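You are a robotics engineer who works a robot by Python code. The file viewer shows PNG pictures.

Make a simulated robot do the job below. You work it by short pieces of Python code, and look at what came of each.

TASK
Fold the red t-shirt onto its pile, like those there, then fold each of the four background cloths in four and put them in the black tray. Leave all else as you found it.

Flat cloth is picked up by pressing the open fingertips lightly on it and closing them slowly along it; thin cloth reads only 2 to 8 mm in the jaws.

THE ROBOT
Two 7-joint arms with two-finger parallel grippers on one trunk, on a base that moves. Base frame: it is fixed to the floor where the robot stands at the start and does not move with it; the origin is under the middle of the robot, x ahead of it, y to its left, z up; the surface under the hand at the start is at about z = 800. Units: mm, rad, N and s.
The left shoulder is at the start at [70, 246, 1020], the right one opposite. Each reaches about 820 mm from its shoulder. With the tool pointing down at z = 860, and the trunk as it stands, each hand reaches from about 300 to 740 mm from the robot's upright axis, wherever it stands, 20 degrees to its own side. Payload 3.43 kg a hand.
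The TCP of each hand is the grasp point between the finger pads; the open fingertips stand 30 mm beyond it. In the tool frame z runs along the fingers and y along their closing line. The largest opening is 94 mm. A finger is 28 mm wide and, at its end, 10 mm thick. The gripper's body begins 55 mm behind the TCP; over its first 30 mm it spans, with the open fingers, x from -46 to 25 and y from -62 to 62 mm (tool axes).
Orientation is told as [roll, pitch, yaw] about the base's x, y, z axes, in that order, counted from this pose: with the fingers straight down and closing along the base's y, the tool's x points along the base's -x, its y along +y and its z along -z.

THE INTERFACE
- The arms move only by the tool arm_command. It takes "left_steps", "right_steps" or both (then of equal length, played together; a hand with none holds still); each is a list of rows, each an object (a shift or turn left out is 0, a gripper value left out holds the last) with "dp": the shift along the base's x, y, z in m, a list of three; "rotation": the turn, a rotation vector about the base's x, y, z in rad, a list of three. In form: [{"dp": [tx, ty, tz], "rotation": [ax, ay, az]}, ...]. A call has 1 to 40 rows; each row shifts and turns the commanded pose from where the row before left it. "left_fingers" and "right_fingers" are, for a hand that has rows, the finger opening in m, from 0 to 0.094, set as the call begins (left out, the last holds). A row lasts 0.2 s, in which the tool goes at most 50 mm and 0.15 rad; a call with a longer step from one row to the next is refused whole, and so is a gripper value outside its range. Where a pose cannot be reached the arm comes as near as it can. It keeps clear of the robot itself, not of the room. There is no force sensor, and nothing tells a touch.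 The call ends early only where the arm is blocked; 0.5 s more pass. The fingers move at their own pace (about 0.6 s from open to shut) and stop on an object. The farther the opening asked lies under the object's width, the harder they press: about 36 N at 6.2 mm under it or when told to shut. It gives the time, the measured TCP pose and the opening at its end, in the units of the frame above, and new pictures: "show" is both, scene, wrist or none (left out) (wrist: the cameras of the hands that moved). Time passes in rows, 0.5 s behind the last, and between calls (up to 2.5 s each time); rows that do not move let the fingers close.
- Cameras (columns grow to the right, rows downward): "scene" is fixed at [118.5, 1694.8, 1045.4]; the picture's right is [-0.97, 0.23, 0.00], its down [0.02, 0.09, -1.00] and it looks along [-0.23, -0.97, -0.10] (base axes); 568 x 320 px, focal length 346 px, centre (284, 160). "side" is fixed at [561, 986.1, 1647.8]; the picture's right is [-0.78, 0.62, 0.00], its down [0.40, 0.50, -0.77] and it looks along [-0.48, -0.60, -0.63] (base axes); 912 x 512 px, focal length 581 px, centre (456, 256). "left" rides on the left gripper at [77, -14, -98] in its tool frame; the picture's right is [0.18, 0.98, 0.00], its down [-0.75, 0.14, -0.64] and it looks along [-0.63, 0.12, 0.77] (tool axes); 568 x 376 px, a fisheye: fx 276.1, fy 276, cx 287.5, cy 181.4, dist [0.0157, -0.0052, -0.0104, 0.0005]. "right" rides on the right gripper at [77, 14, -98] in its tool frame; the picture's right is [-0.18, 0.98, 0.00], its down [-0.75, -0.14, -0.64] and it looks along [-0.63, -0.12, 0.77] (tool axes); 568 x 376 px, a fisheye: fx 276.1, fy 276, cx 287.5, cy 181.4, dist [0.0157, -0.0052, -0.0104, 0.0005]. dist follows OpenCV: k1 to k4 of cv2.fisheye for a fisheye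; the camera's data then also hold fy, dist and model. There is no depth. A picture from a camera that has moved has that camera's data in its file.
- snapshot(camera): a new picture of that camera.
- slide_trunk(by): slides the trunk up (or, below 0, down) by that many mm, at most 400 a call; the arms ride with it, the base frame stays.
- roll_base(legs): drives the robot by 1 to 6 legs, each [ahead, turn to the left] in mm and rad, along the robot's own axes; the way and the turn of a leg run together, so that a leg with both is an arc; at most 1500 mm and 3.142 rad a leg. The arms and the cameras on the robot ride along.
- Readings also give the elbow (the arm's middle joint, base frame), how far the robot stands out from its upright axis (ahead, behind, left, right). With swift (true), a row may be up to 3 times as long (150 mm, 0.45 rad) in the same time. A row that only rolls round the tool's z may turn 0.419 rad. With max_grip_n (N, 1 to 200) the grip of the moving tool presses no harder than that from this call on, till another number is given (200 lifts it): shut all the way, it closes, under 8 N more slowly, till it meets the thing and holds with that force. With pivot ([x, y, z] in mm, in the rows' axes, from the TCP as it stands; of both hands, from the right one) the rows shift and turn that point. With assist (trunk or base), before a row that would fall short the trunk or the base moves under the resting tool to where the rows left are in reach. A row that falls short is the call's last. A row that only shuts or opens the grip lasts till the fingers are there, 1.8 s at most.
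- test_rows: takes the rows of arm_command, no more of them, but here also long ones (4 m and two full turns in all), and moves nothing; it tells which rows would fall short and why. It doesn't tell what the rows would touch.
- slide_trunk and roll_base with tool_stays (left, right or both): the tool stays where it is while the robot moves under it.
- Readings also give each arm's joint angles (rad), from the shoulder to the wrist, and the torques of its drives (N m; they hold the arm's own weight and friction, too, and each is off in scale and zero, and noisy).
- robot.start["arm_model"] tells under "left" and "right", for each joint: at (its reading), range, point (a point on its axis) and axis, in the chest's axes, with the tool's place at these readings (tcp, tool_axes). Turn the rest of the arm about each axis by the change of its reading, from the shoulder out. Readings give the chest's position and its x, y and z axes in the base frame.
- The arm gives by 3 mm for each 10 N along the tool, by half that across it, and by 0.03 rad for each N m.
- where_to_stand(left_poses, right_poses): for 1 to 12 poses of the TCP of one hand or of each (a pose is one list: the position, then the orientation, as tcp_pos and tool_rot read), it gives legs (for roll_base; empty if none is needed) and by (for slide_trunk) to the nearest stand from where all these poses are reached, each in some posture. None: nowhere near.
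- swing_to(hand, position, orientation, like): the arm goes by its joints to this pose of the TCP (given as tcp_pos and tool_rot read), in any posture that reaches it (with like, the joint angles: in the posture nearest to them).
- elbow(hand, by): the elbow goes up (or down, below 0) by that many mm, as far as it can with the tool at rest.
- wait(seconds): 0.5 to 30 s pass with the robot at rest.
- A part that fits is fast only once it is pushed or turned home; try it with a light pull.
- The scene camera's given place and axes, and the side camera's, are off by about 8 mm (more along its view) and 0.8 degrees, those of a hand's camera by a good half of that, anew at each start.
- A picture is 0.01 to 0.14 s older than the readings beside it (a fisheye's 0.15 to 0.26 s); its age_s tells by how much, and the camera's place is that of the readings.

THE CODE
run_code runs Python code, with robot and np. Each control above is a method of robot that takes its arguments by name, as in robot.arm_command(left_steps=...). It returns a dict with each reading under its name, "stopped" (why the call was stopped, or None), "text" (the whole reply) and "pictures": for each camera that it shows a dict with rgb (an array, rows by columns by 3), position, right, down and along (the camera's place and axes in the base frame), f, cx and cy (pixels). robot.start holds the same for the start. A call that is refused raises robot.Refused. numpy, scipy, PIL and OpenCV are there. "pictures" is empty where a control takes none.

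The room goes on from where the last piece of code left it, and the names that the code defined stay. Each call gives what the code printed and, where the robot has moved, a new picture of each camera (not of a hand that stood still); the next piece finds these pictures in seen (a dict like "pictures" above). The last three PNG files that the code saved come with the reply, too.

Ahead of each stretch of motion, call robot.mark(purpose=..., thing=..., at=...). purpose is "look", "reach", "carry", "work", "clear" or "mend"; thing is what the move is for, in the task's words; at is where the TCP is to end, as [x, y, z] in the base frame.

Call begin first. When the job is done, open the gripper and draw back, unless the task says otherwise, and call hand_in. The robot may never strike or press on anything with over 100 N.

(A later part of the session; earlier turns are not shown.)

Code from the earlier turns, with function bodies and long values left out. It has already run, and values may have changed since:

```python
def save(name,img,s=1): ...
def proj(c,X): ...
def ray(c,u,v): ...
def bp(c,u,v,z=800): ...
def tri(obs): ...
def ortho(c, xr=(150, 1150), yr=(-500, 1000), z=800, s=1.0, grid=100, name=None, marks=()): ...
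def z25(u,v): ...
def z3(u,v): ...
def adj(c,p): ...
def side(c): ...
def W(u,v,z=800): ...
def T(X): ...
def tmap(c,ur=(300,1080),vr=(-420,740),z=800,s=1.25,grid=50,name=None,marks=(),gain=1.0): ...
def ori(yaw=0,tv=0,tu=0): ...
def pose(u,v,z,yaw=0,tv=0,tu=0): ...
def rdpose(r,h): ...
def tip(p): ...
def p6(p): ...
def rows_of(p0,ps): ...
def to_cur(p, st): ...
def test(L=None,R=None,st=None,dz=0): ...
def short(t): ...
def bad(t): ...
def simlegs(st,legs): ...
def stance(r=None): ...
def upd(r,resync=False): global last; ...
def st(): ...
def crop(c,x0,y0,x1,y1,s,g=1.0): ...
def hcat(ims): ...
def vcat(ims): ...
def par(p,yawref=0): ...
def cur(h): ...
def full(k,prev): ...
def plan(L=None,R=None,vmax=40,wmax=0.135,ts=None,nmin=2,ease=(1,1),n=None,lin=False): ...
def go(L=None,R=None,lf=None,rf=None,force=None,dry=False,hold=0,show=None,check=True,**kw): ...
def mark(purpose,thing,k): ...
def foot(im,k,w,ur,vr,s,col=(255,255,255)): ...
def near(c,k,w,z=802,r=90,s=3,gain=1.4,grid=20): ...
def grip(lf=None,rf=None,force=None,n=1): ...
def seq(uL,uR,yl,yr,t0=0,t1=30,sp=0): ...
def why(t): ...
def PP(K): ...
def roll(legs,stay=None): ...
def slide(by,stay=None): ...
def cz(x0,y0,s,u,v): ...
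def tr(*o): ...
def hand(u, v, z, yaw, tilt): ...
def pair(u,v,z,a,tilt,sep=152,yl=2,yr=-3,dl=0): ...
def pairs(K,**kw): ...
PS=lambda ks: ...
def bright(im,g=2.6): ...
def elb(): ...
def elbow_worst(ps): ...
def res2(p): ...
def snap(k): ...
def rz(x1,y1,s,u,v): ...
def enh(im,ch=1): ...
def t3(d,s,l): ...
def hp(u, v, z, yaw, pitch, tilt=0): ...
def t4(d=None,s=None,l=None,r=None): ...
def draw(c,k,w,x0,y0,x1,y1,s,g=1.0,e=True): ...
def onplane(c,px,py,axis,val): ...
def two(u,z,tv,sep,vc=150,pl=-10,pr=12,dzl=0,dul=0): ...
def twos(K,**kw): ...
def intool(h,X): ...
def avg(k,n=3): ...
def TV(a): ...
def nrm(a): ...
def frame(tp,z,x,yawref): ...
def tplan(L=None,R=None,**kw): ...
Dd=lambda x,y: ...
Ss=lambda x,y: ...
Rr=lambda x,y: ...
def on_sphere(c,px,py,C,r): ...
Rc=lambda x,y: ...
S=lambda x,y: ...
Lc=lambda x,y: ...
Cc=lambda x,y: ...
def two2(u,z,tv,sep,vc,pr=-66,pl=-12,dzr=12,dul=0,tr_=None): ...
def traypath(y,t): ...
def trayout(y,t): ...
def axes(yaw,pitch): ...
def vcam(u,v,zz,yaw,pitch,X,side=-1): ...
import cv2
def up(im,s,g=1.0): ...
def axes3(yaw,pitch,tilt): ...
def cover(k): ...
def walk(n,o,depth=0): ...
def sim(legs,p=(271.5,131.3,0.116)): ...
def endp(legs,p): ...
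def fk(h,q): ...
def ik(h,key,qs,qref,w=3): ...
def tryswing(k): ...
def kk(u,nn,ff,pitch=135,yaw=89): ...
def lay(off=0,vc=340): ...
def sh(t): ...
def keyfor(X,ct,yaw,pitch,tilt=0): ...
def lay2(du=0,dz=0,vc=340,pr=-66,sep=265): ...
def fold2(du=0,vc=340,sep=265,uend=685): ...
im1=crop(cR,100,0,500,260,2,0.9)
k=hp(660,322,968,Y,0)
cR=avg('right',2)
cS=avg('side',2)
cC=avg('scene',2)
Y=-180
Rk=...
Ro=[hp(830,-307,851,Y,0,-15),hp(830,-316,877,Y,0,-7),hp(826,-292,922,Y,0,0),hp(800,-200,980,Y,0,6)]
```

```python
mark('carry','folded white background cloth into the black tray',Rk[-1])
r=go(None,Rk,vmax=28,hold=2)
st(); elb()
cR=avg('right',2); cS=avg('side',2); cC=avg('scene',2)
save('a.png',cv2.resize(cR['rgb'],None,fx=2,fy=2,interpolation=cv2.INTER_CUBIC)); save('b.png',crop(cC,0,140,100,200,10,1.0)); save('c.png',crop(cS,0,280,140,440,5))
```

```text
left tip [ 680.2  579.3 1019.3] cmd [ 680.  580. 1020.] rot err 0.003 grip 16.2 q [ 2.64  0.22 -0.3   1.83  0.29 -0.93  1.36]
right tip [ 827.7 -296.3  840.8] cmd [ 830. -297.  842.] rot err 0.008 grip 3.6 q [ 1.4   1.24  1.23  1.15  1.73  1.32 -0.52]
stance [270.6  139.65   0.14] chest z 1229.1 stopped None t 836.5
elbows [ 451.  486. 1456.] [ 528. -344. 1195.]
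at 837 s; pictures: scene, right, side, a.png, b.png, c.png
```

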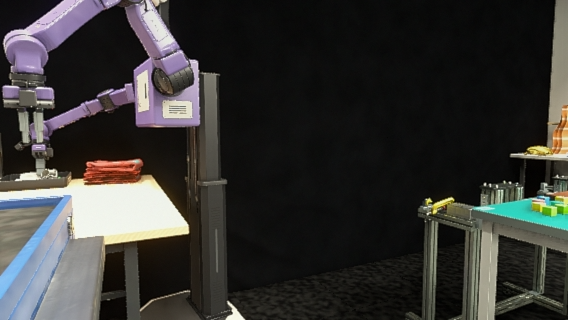

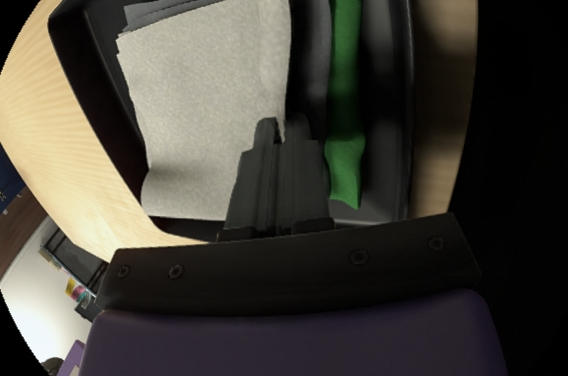

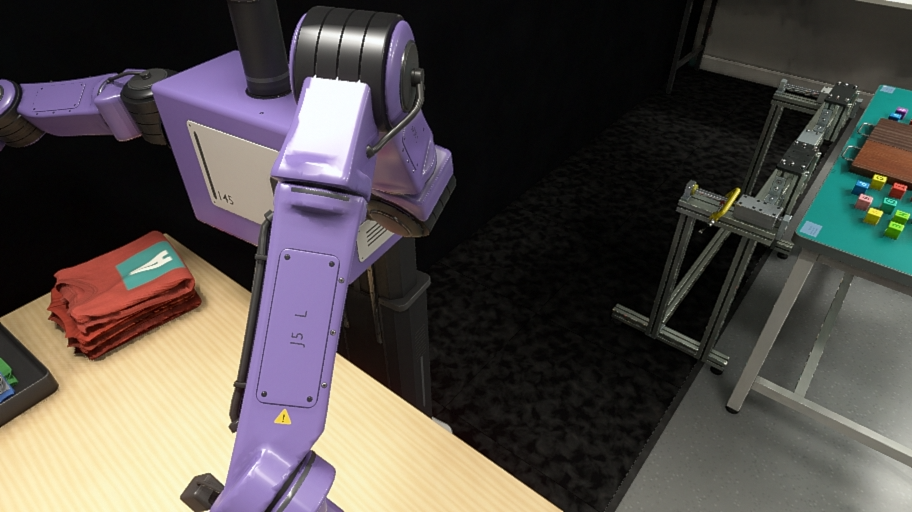

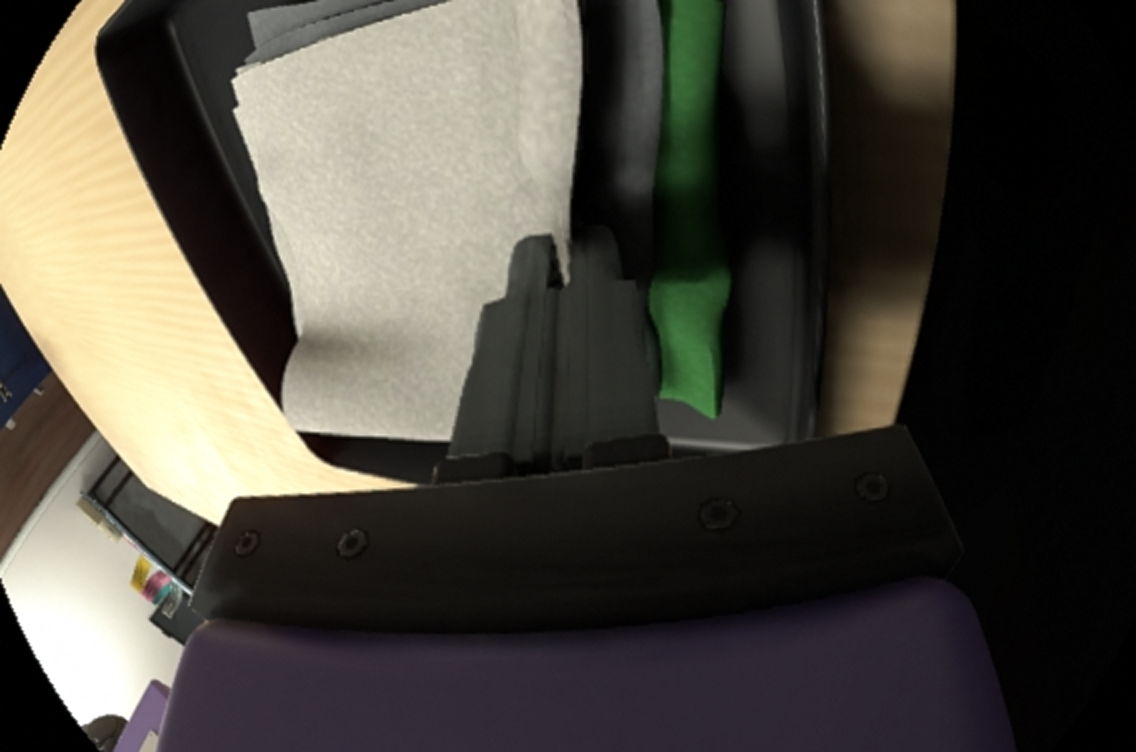

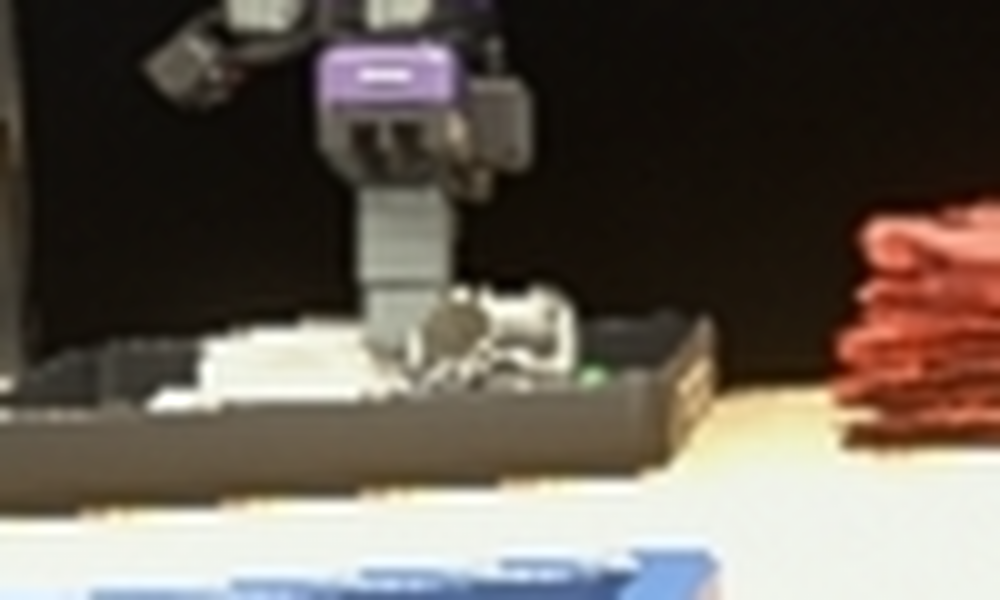

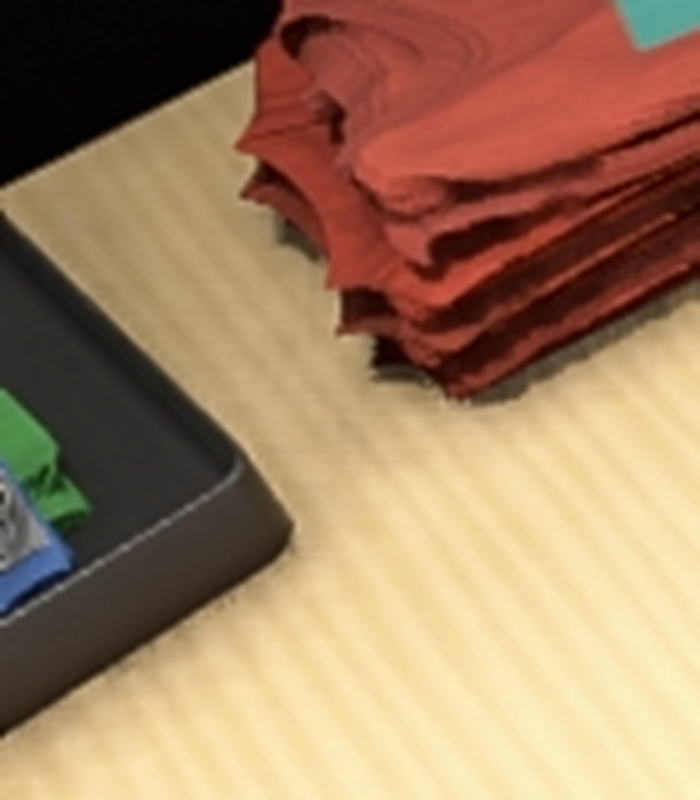

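```python
mark('clear','white background cloth',Ro[-1])
grip(None,20)
r=go(None,Ro,vmax=24,hold=2)
st(); elb()
cR=avg('right',3); cS=avg('side',2); cC=avg('scene',3)
save('a.png',cv2.resize(cR['rgb'],None,fx=2,fy=2,interpolation=cv2.INTER_CUBIC)); save('b.png',crop(cC,0,140,100,200,10,1.0)); save('c.png',tmap(cR,ur=(680,970),vr=(-380,-90),z=835,s=3,grid=50,gain=1.0))
```

```text
left tip [ 680.1  579.5 1019.2] cmd [ 680.  580. 1020.] rot err 0.003 grip 16.2 q [ 2.64  0.22 -0.3   1.83  0.3  -0.93  1.36]
right tip [ 799.3 -200.   980.1] cmd [ 800. -200.  980.] rot err 0.005 grip 20.5 q [1.81 1.3  1.22 1.81 0.95 1.82 0.08]
stance [270.6  139.65   0.14] chest z 1226.1 stopped None t 839.8
elbows [ 453.  482. 1457.] [ 517. -353. 1238.]
at 840 s; pictures: scene, right, side, a.png, b.png, c.png
```

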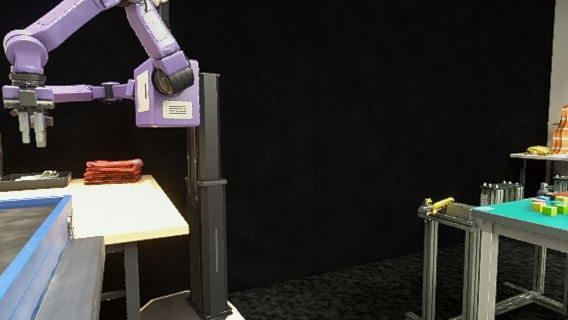

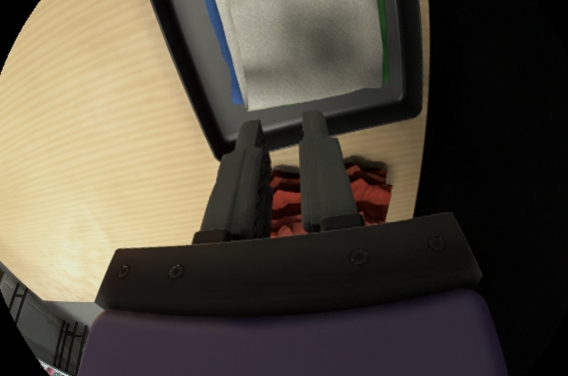

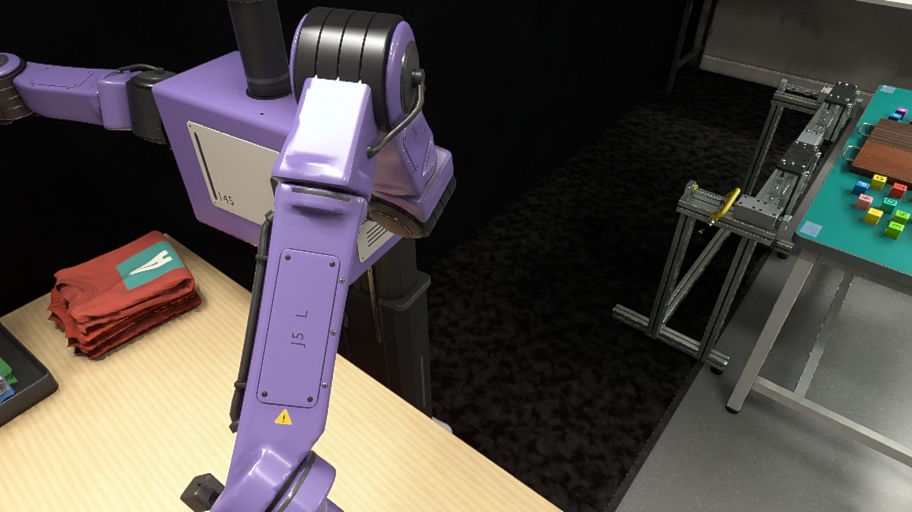

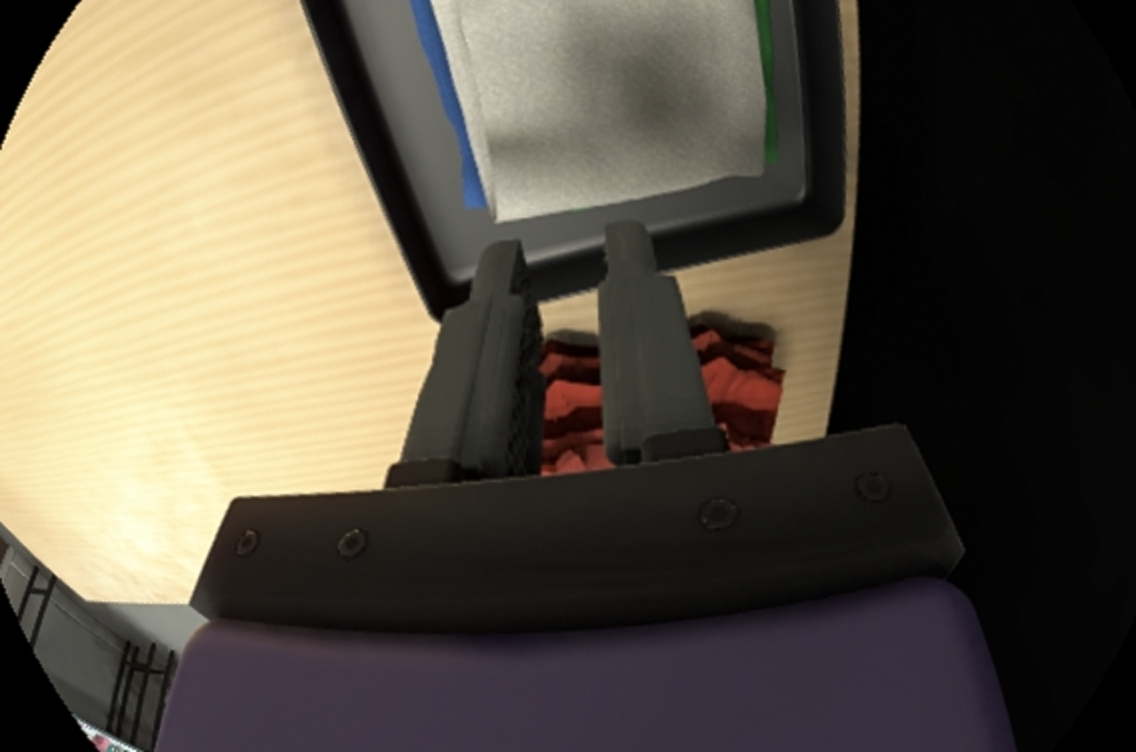

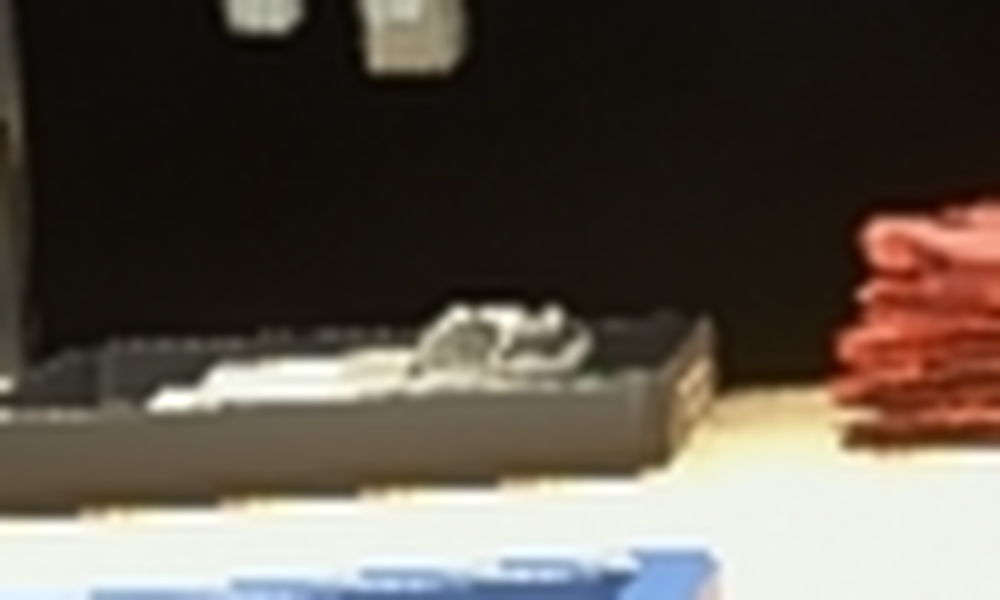

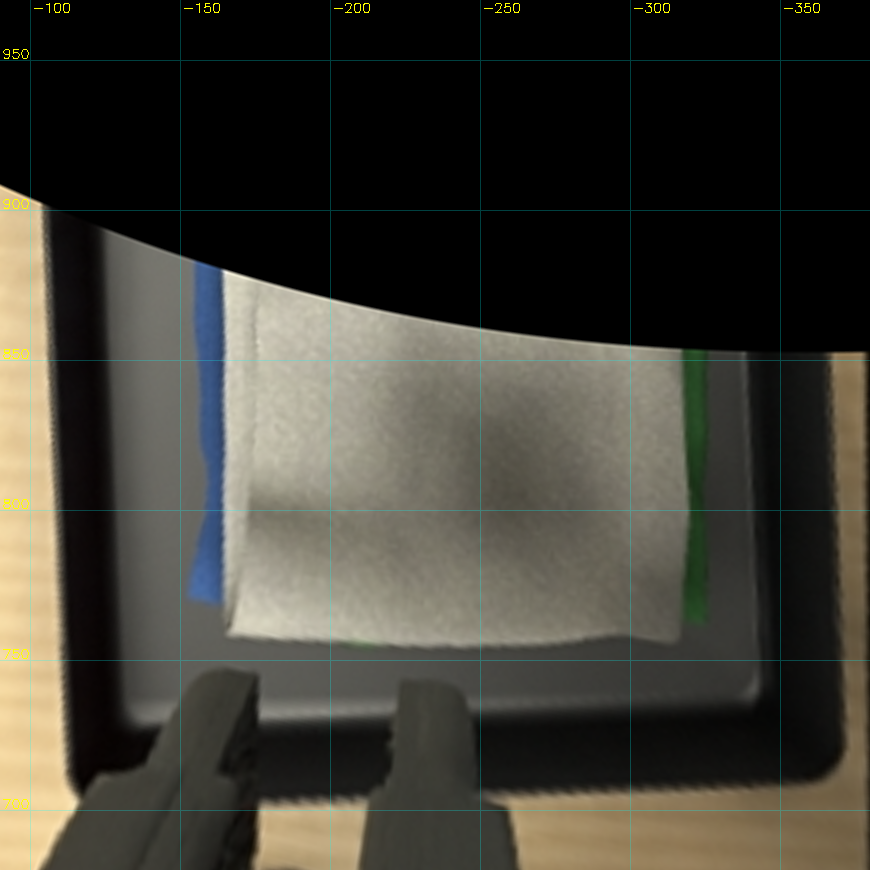

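```python
cC=avg('scene',10)
save('b.png',crop(cC,10,162,75,190,20,0.9))
for px in [(46,171),(55,171),(58,175),(42,176),(50,175),(30,176.5),(30,178.5)]:
    print(px,[onplane(cC,px[0],px[1],1,v).round() for v in (-170,-315)])
print('rim',onplane(cC,66,177.3,1,-112),onplane(cC,70.5,171.8,1,-354))
for px in [(248,110),(381,87)]:
    print([onplane(cR,px[0],px[1],2,z).round() for z in (835,850,865)])
save('a.png',crop(cR,190,0,410,130,5,1.3))
```

```text
(46, 171) [array([ 778., -170.,  869.]), array([ 802., -315.,  854.])]
(55, 171) [array([ 746., -170.,  867.]), array([ 766., -315.,  852.])]
(58, 175) [array([ 736., -170.,  849.]), array([ 755., -315.,  833.])]
(42, 176) [array([ 794., -170.,  848.]), array([ 818., -315.,  832.])]
(50, 175) [array([ 765., -170.,  850.]), array([ 787., -315.,  835.])]
(30, 176.5) [array([ 836., -170.,  848.]), array([ 864., -315.,  832.])]
(30, 178.5) [array([ 837., -170.,  840.]), array([ 865., -315.,  823.])]
rim [ 699.3 -112.   843.3] [ 708.2 -354.   840.9]
[array([ 760., -167.,  835.]), array([ 766., -169.,  850.]), array([ 772., -170.,  865.])]
[array([ 756., -316.,  835.]), array([ 763., -310.,  850.]), array([ 769., -304.,  865.])]
at 840 s; pictures: b.png, a.png
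```

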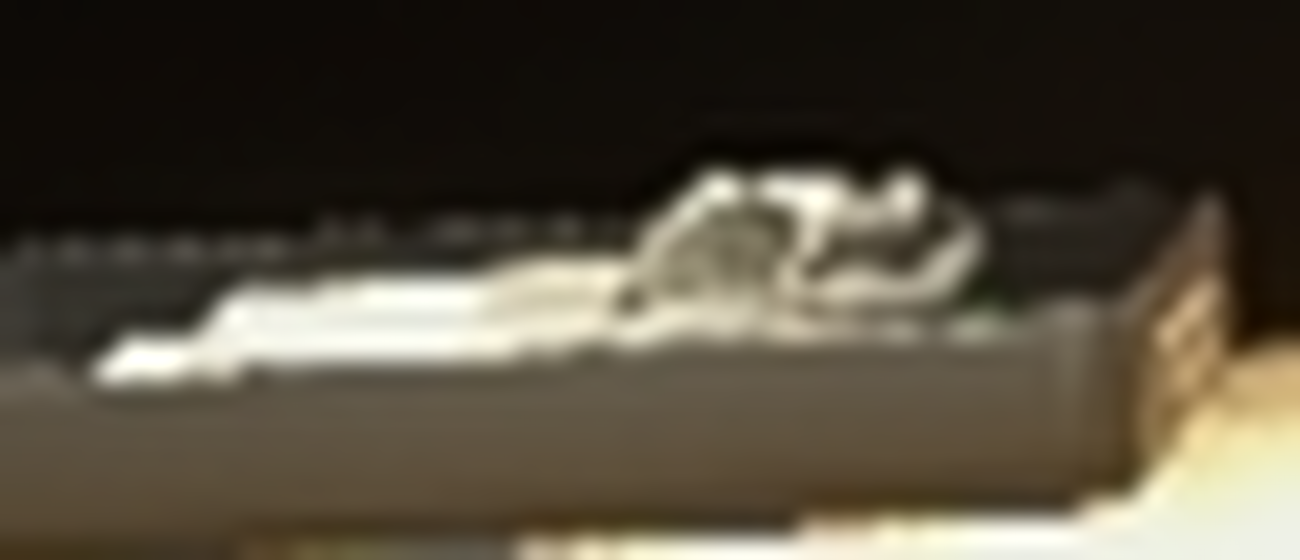

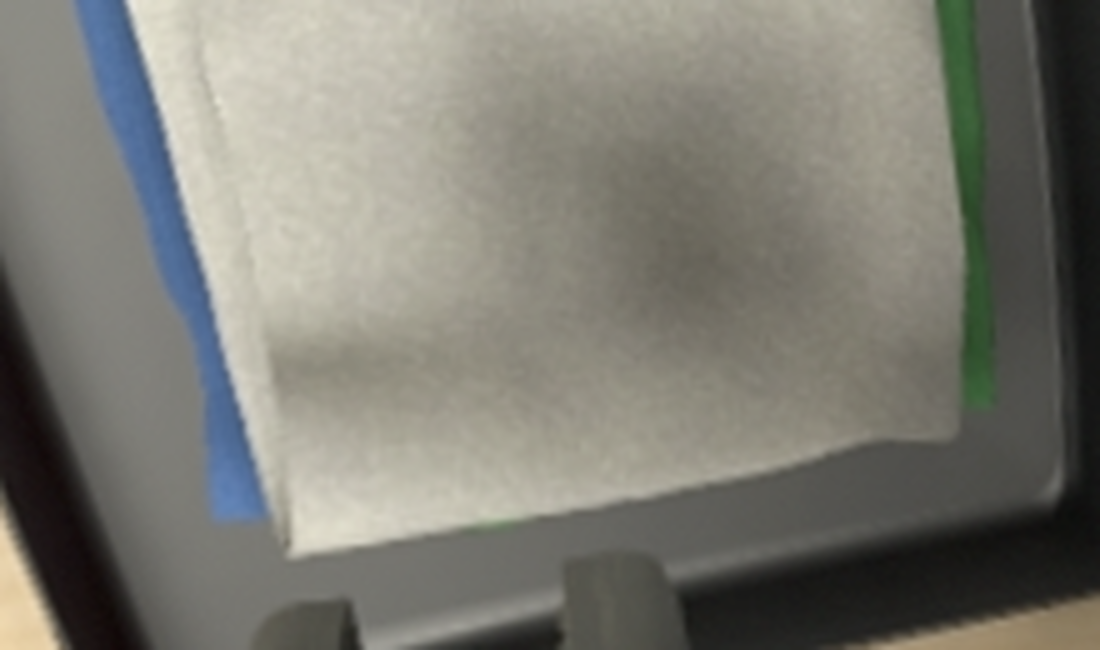

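```python
Rk=[hp(780,-196,900,Y,0,3),hp(777,-195,866,Y,0,2),hp(783,-195,850,Y,0,2),hp(796,-195,844,Y,0,2)]
Ru=[hp(798,-195,875,Y,0,3),hp(840,-195,960,Y,0,6)]
t=tplan(None,Rk+Ru); print(t)
if sh(t)=='OK' and t[1]>-366:
    mark('work','white background cloth: smooth its folded edge',Rk[-1])
    r=go(None,Rk,vmax=18)
    st()
    mark('clear','white background cloth',Ru[-1])
    r=go(None,Ru,vmax=26,hold=2)
    st(); elb()
    cR=avg('right',3); cC=avg('scene',8)
    save('a.png',cv2.resize(cR['rgb'],None,fx=2,fy=2,interpolation=cv2.INTER_CUBIC)); save('b.png',crop(cC,10,162,75,190,20,0.9)); save('c.png',tmap(cR,ur=(680,970),vr=(-380,-90),z=835,s=3,grid=50,gain=1.0))
```

```text
('every row is in reach', -356)
left tip [ 680.2  579.5 1019.2] cmd [ 680.  580. 1020.] rot err 0.003 grip 16.2 q [ 2.64  0.22 -0.3   1.83  0.29 -0.93  1.36]
right tip [ 794.7 -195.7  845.5] cmd [ 796. -195.  844.] rot err 0.007 grip 20.5 q [1.54 1.22 1.14 1.69 1.08 1.35 0.26]
stance [270.6  139.65   0.14] chest z 1226.1 stopped None t 842.5
left tip [ 680.1  579.4 1019.3] cmd [ 680.  580. 1020.] rot err 0.003 grip 16.2 q [ 2.64  0.22 -0.3   1.83  0.29 -0.93  1.36]
right tip [ 835.7 -195.4  960.2] cmd [ 840. -195.  960.] rot err 0.006 grip 20.5 q [1.75 1.17 1.22 1.63 1.01 1.73 0.07]
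stance [270.6  139.65   0.14] chest z 1228.7 stopped None t 844.2
elbows [ 453.  486. 1456.] [ 548. -330. 1238.]
at 844 s; pictures: scene, right, side, a.png, b.png, c.png
```

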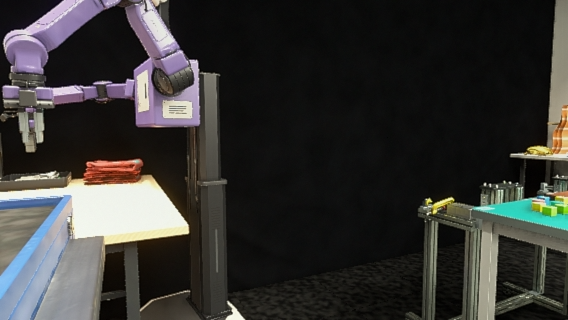

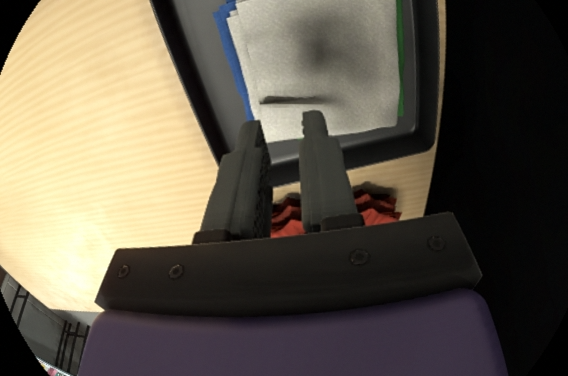

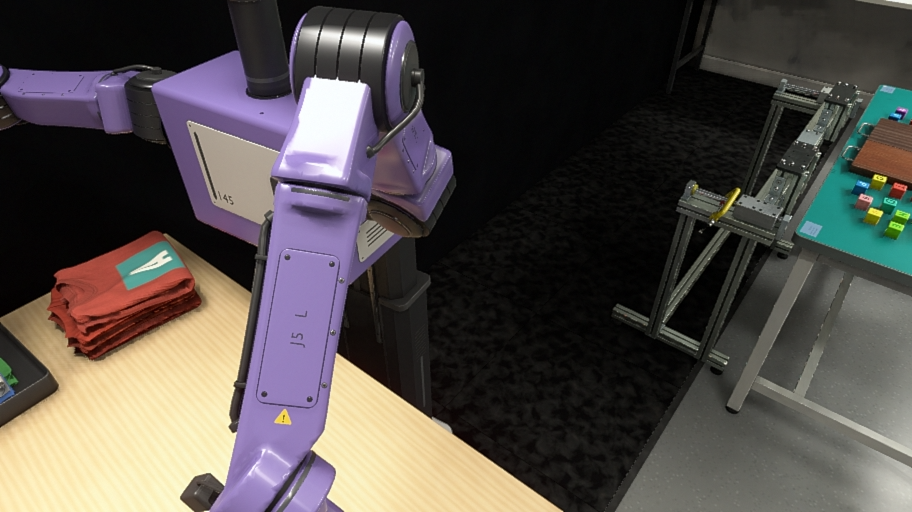

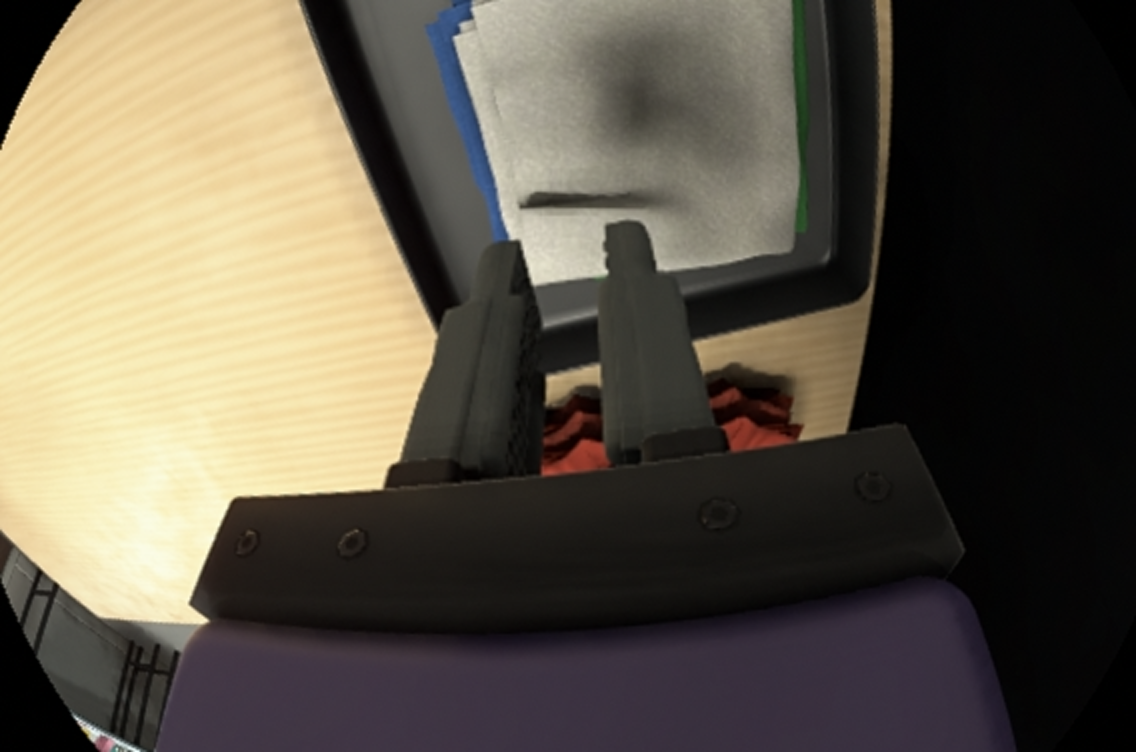

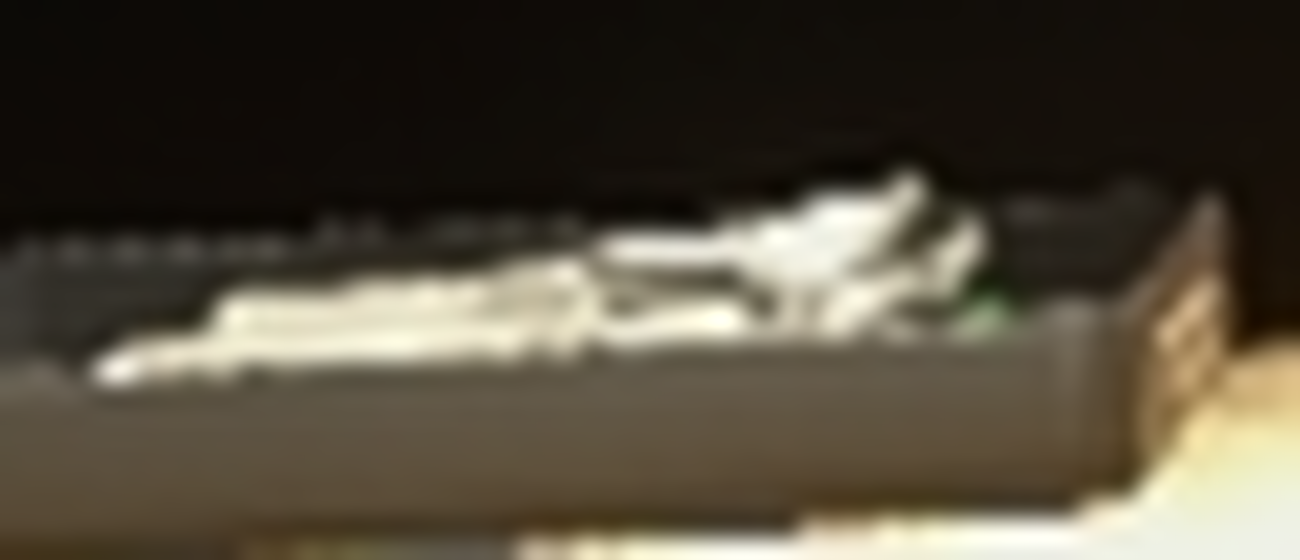

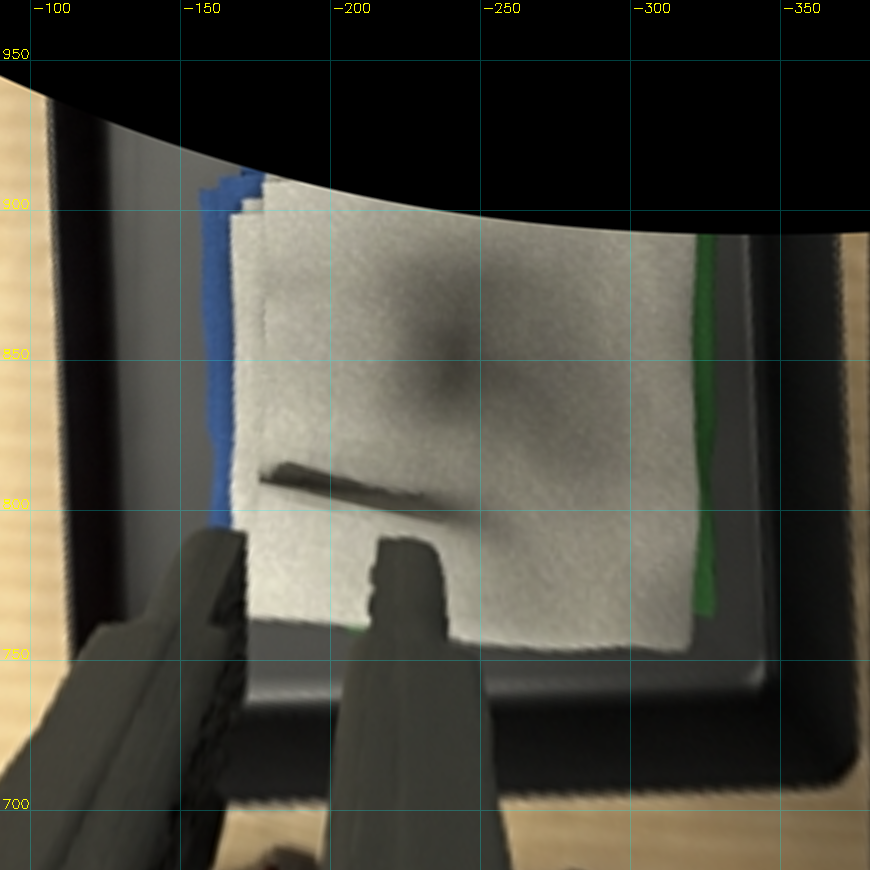

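```python
Rk=[hp(815,-160,1030,Y,0,3),hp(760,-90,1085,Y,0,0)]
Lk=[hp(665,565,1045,95,-3,0),hp(640,540,1080,95,0,0)]
t=tplan(Lk,Rk); print(t)
if sh(t)=='OK' and t[1]>-366:
    mark('clear','hands away from the finished work',Rk[-1])
    r=go(Lk,Rk,lf=80,rf=80,vmax=30,hold=2)
    st(); elb()
    cR=avg('right',3); cC=avg('scene',4); cS=avg('side',3)
    save('a.png',cv2.resize(cR['rgb'],None,fx=2,fy=2,interpolation=cv2.INTER_CUBIC)); save('b.png',hcat([crop(robot.start['pictures']['side'],0,200,240,440,3),crop(cS,0,200,240,440,3)])); save('c.png',crop(cC,0,140,170,200,7))
```

```text
('every row is in reach', -338)
left tip [ 640.6  540.9 1080.7] cmd [ 640.  540. 1080.] rot err 0.004 grip 79.8 q [ 2.89  0.04 -0.29  2.06  0.31 -0.98  1.45]
right tip [ 760.4  -92.  1084.9] cmd [ 760.  -90. 1085.] rot err 0.008 grip 79.7 q [2.   1.2  1.32 1.98 1.09 2.02 0.24]
stance [270.6  139.65   0.14] chest z 1228.7 stopped None t 846.3
elbows [ 401.  424. 1500.] [ 535. -333. 1275.]
at 846 s; pictures: scene, right, left, side, a.png, b.png, c.png
```

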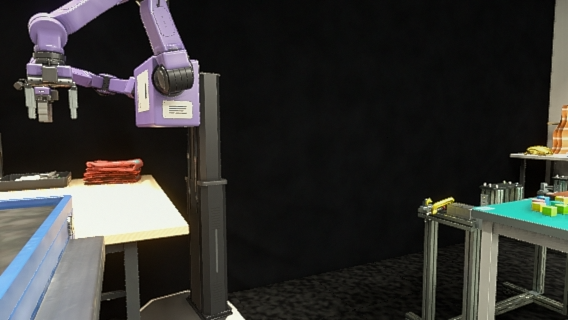

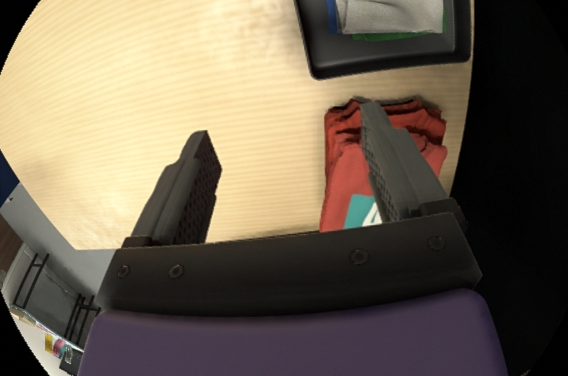

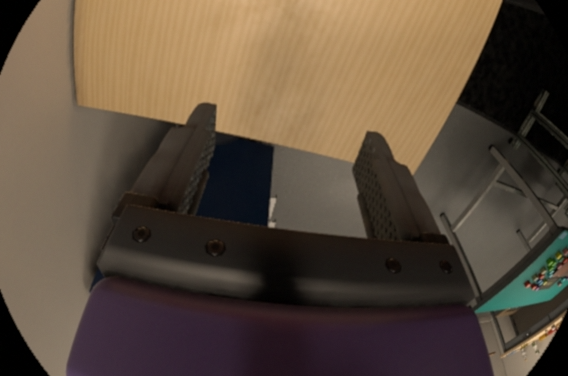

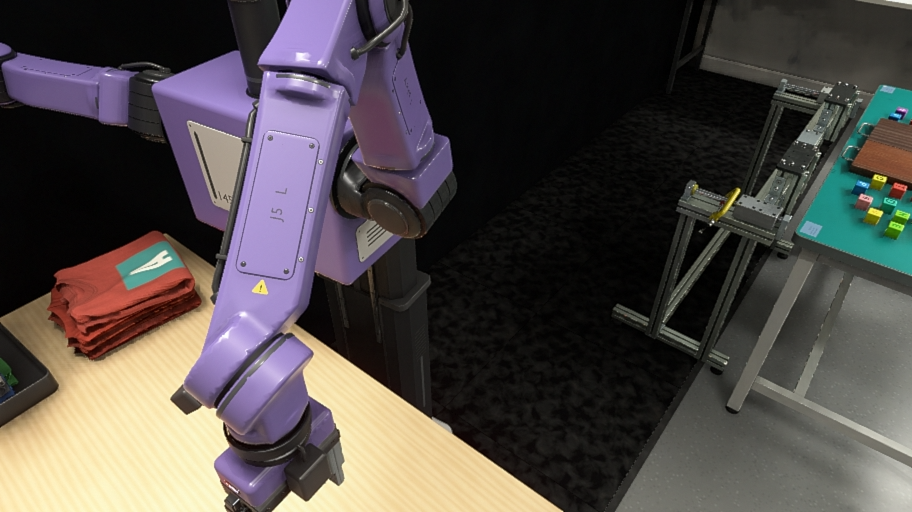

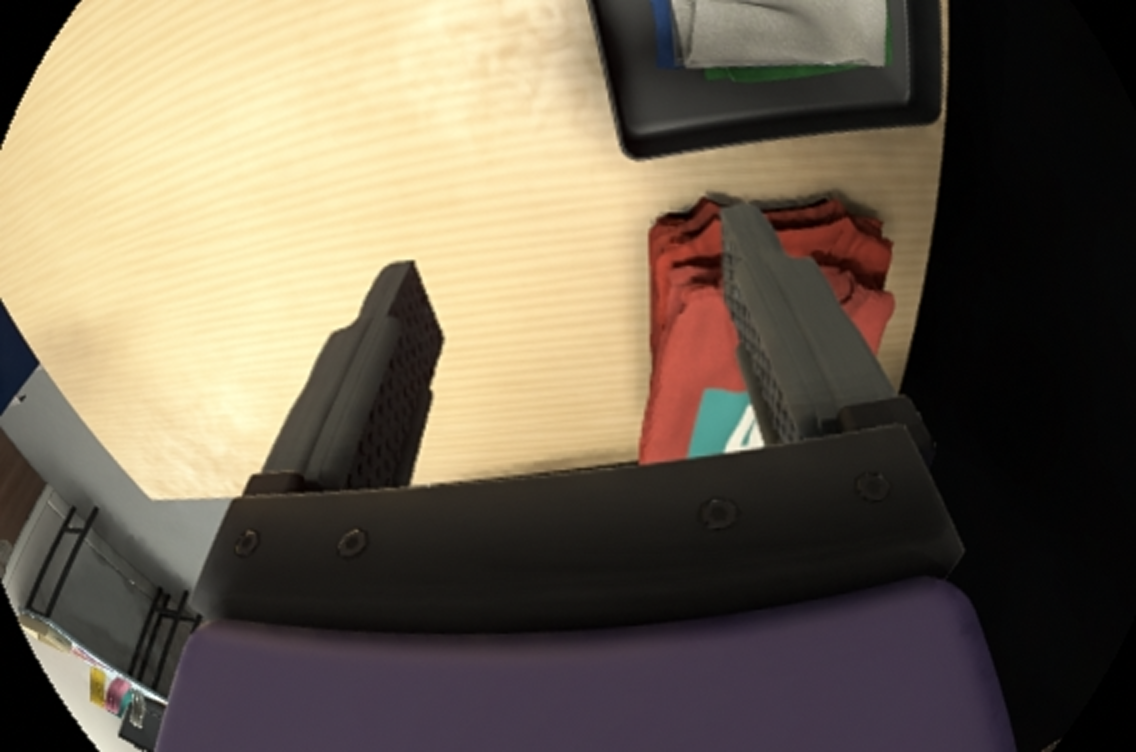

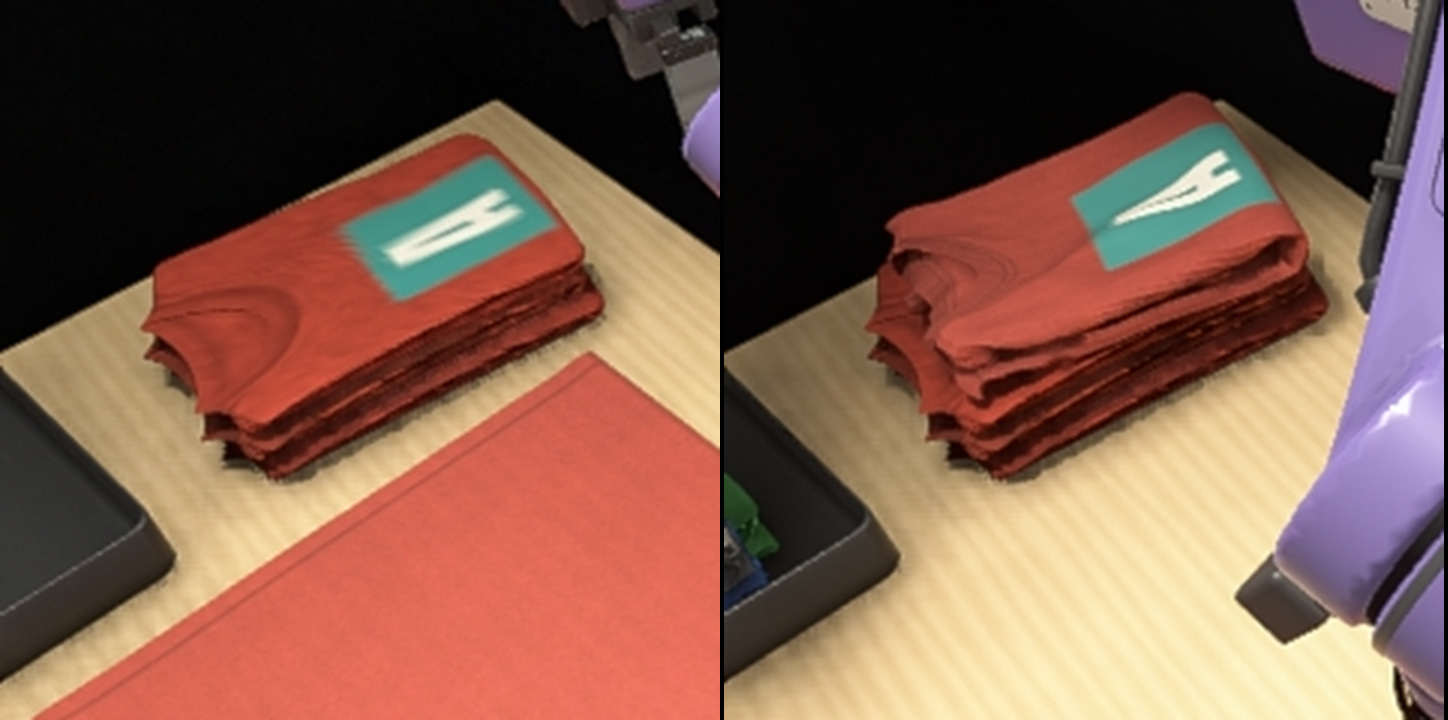

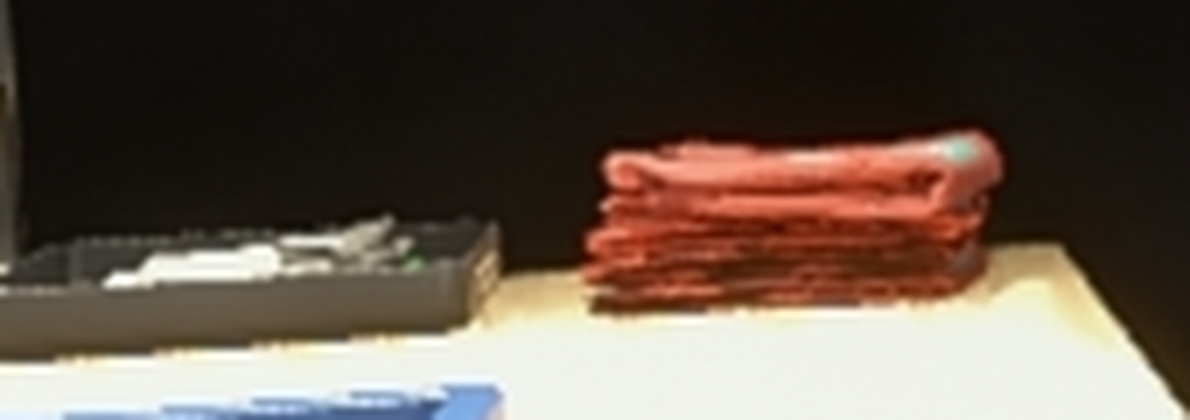

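Request:
hand_in()

```text
Handed in.
```

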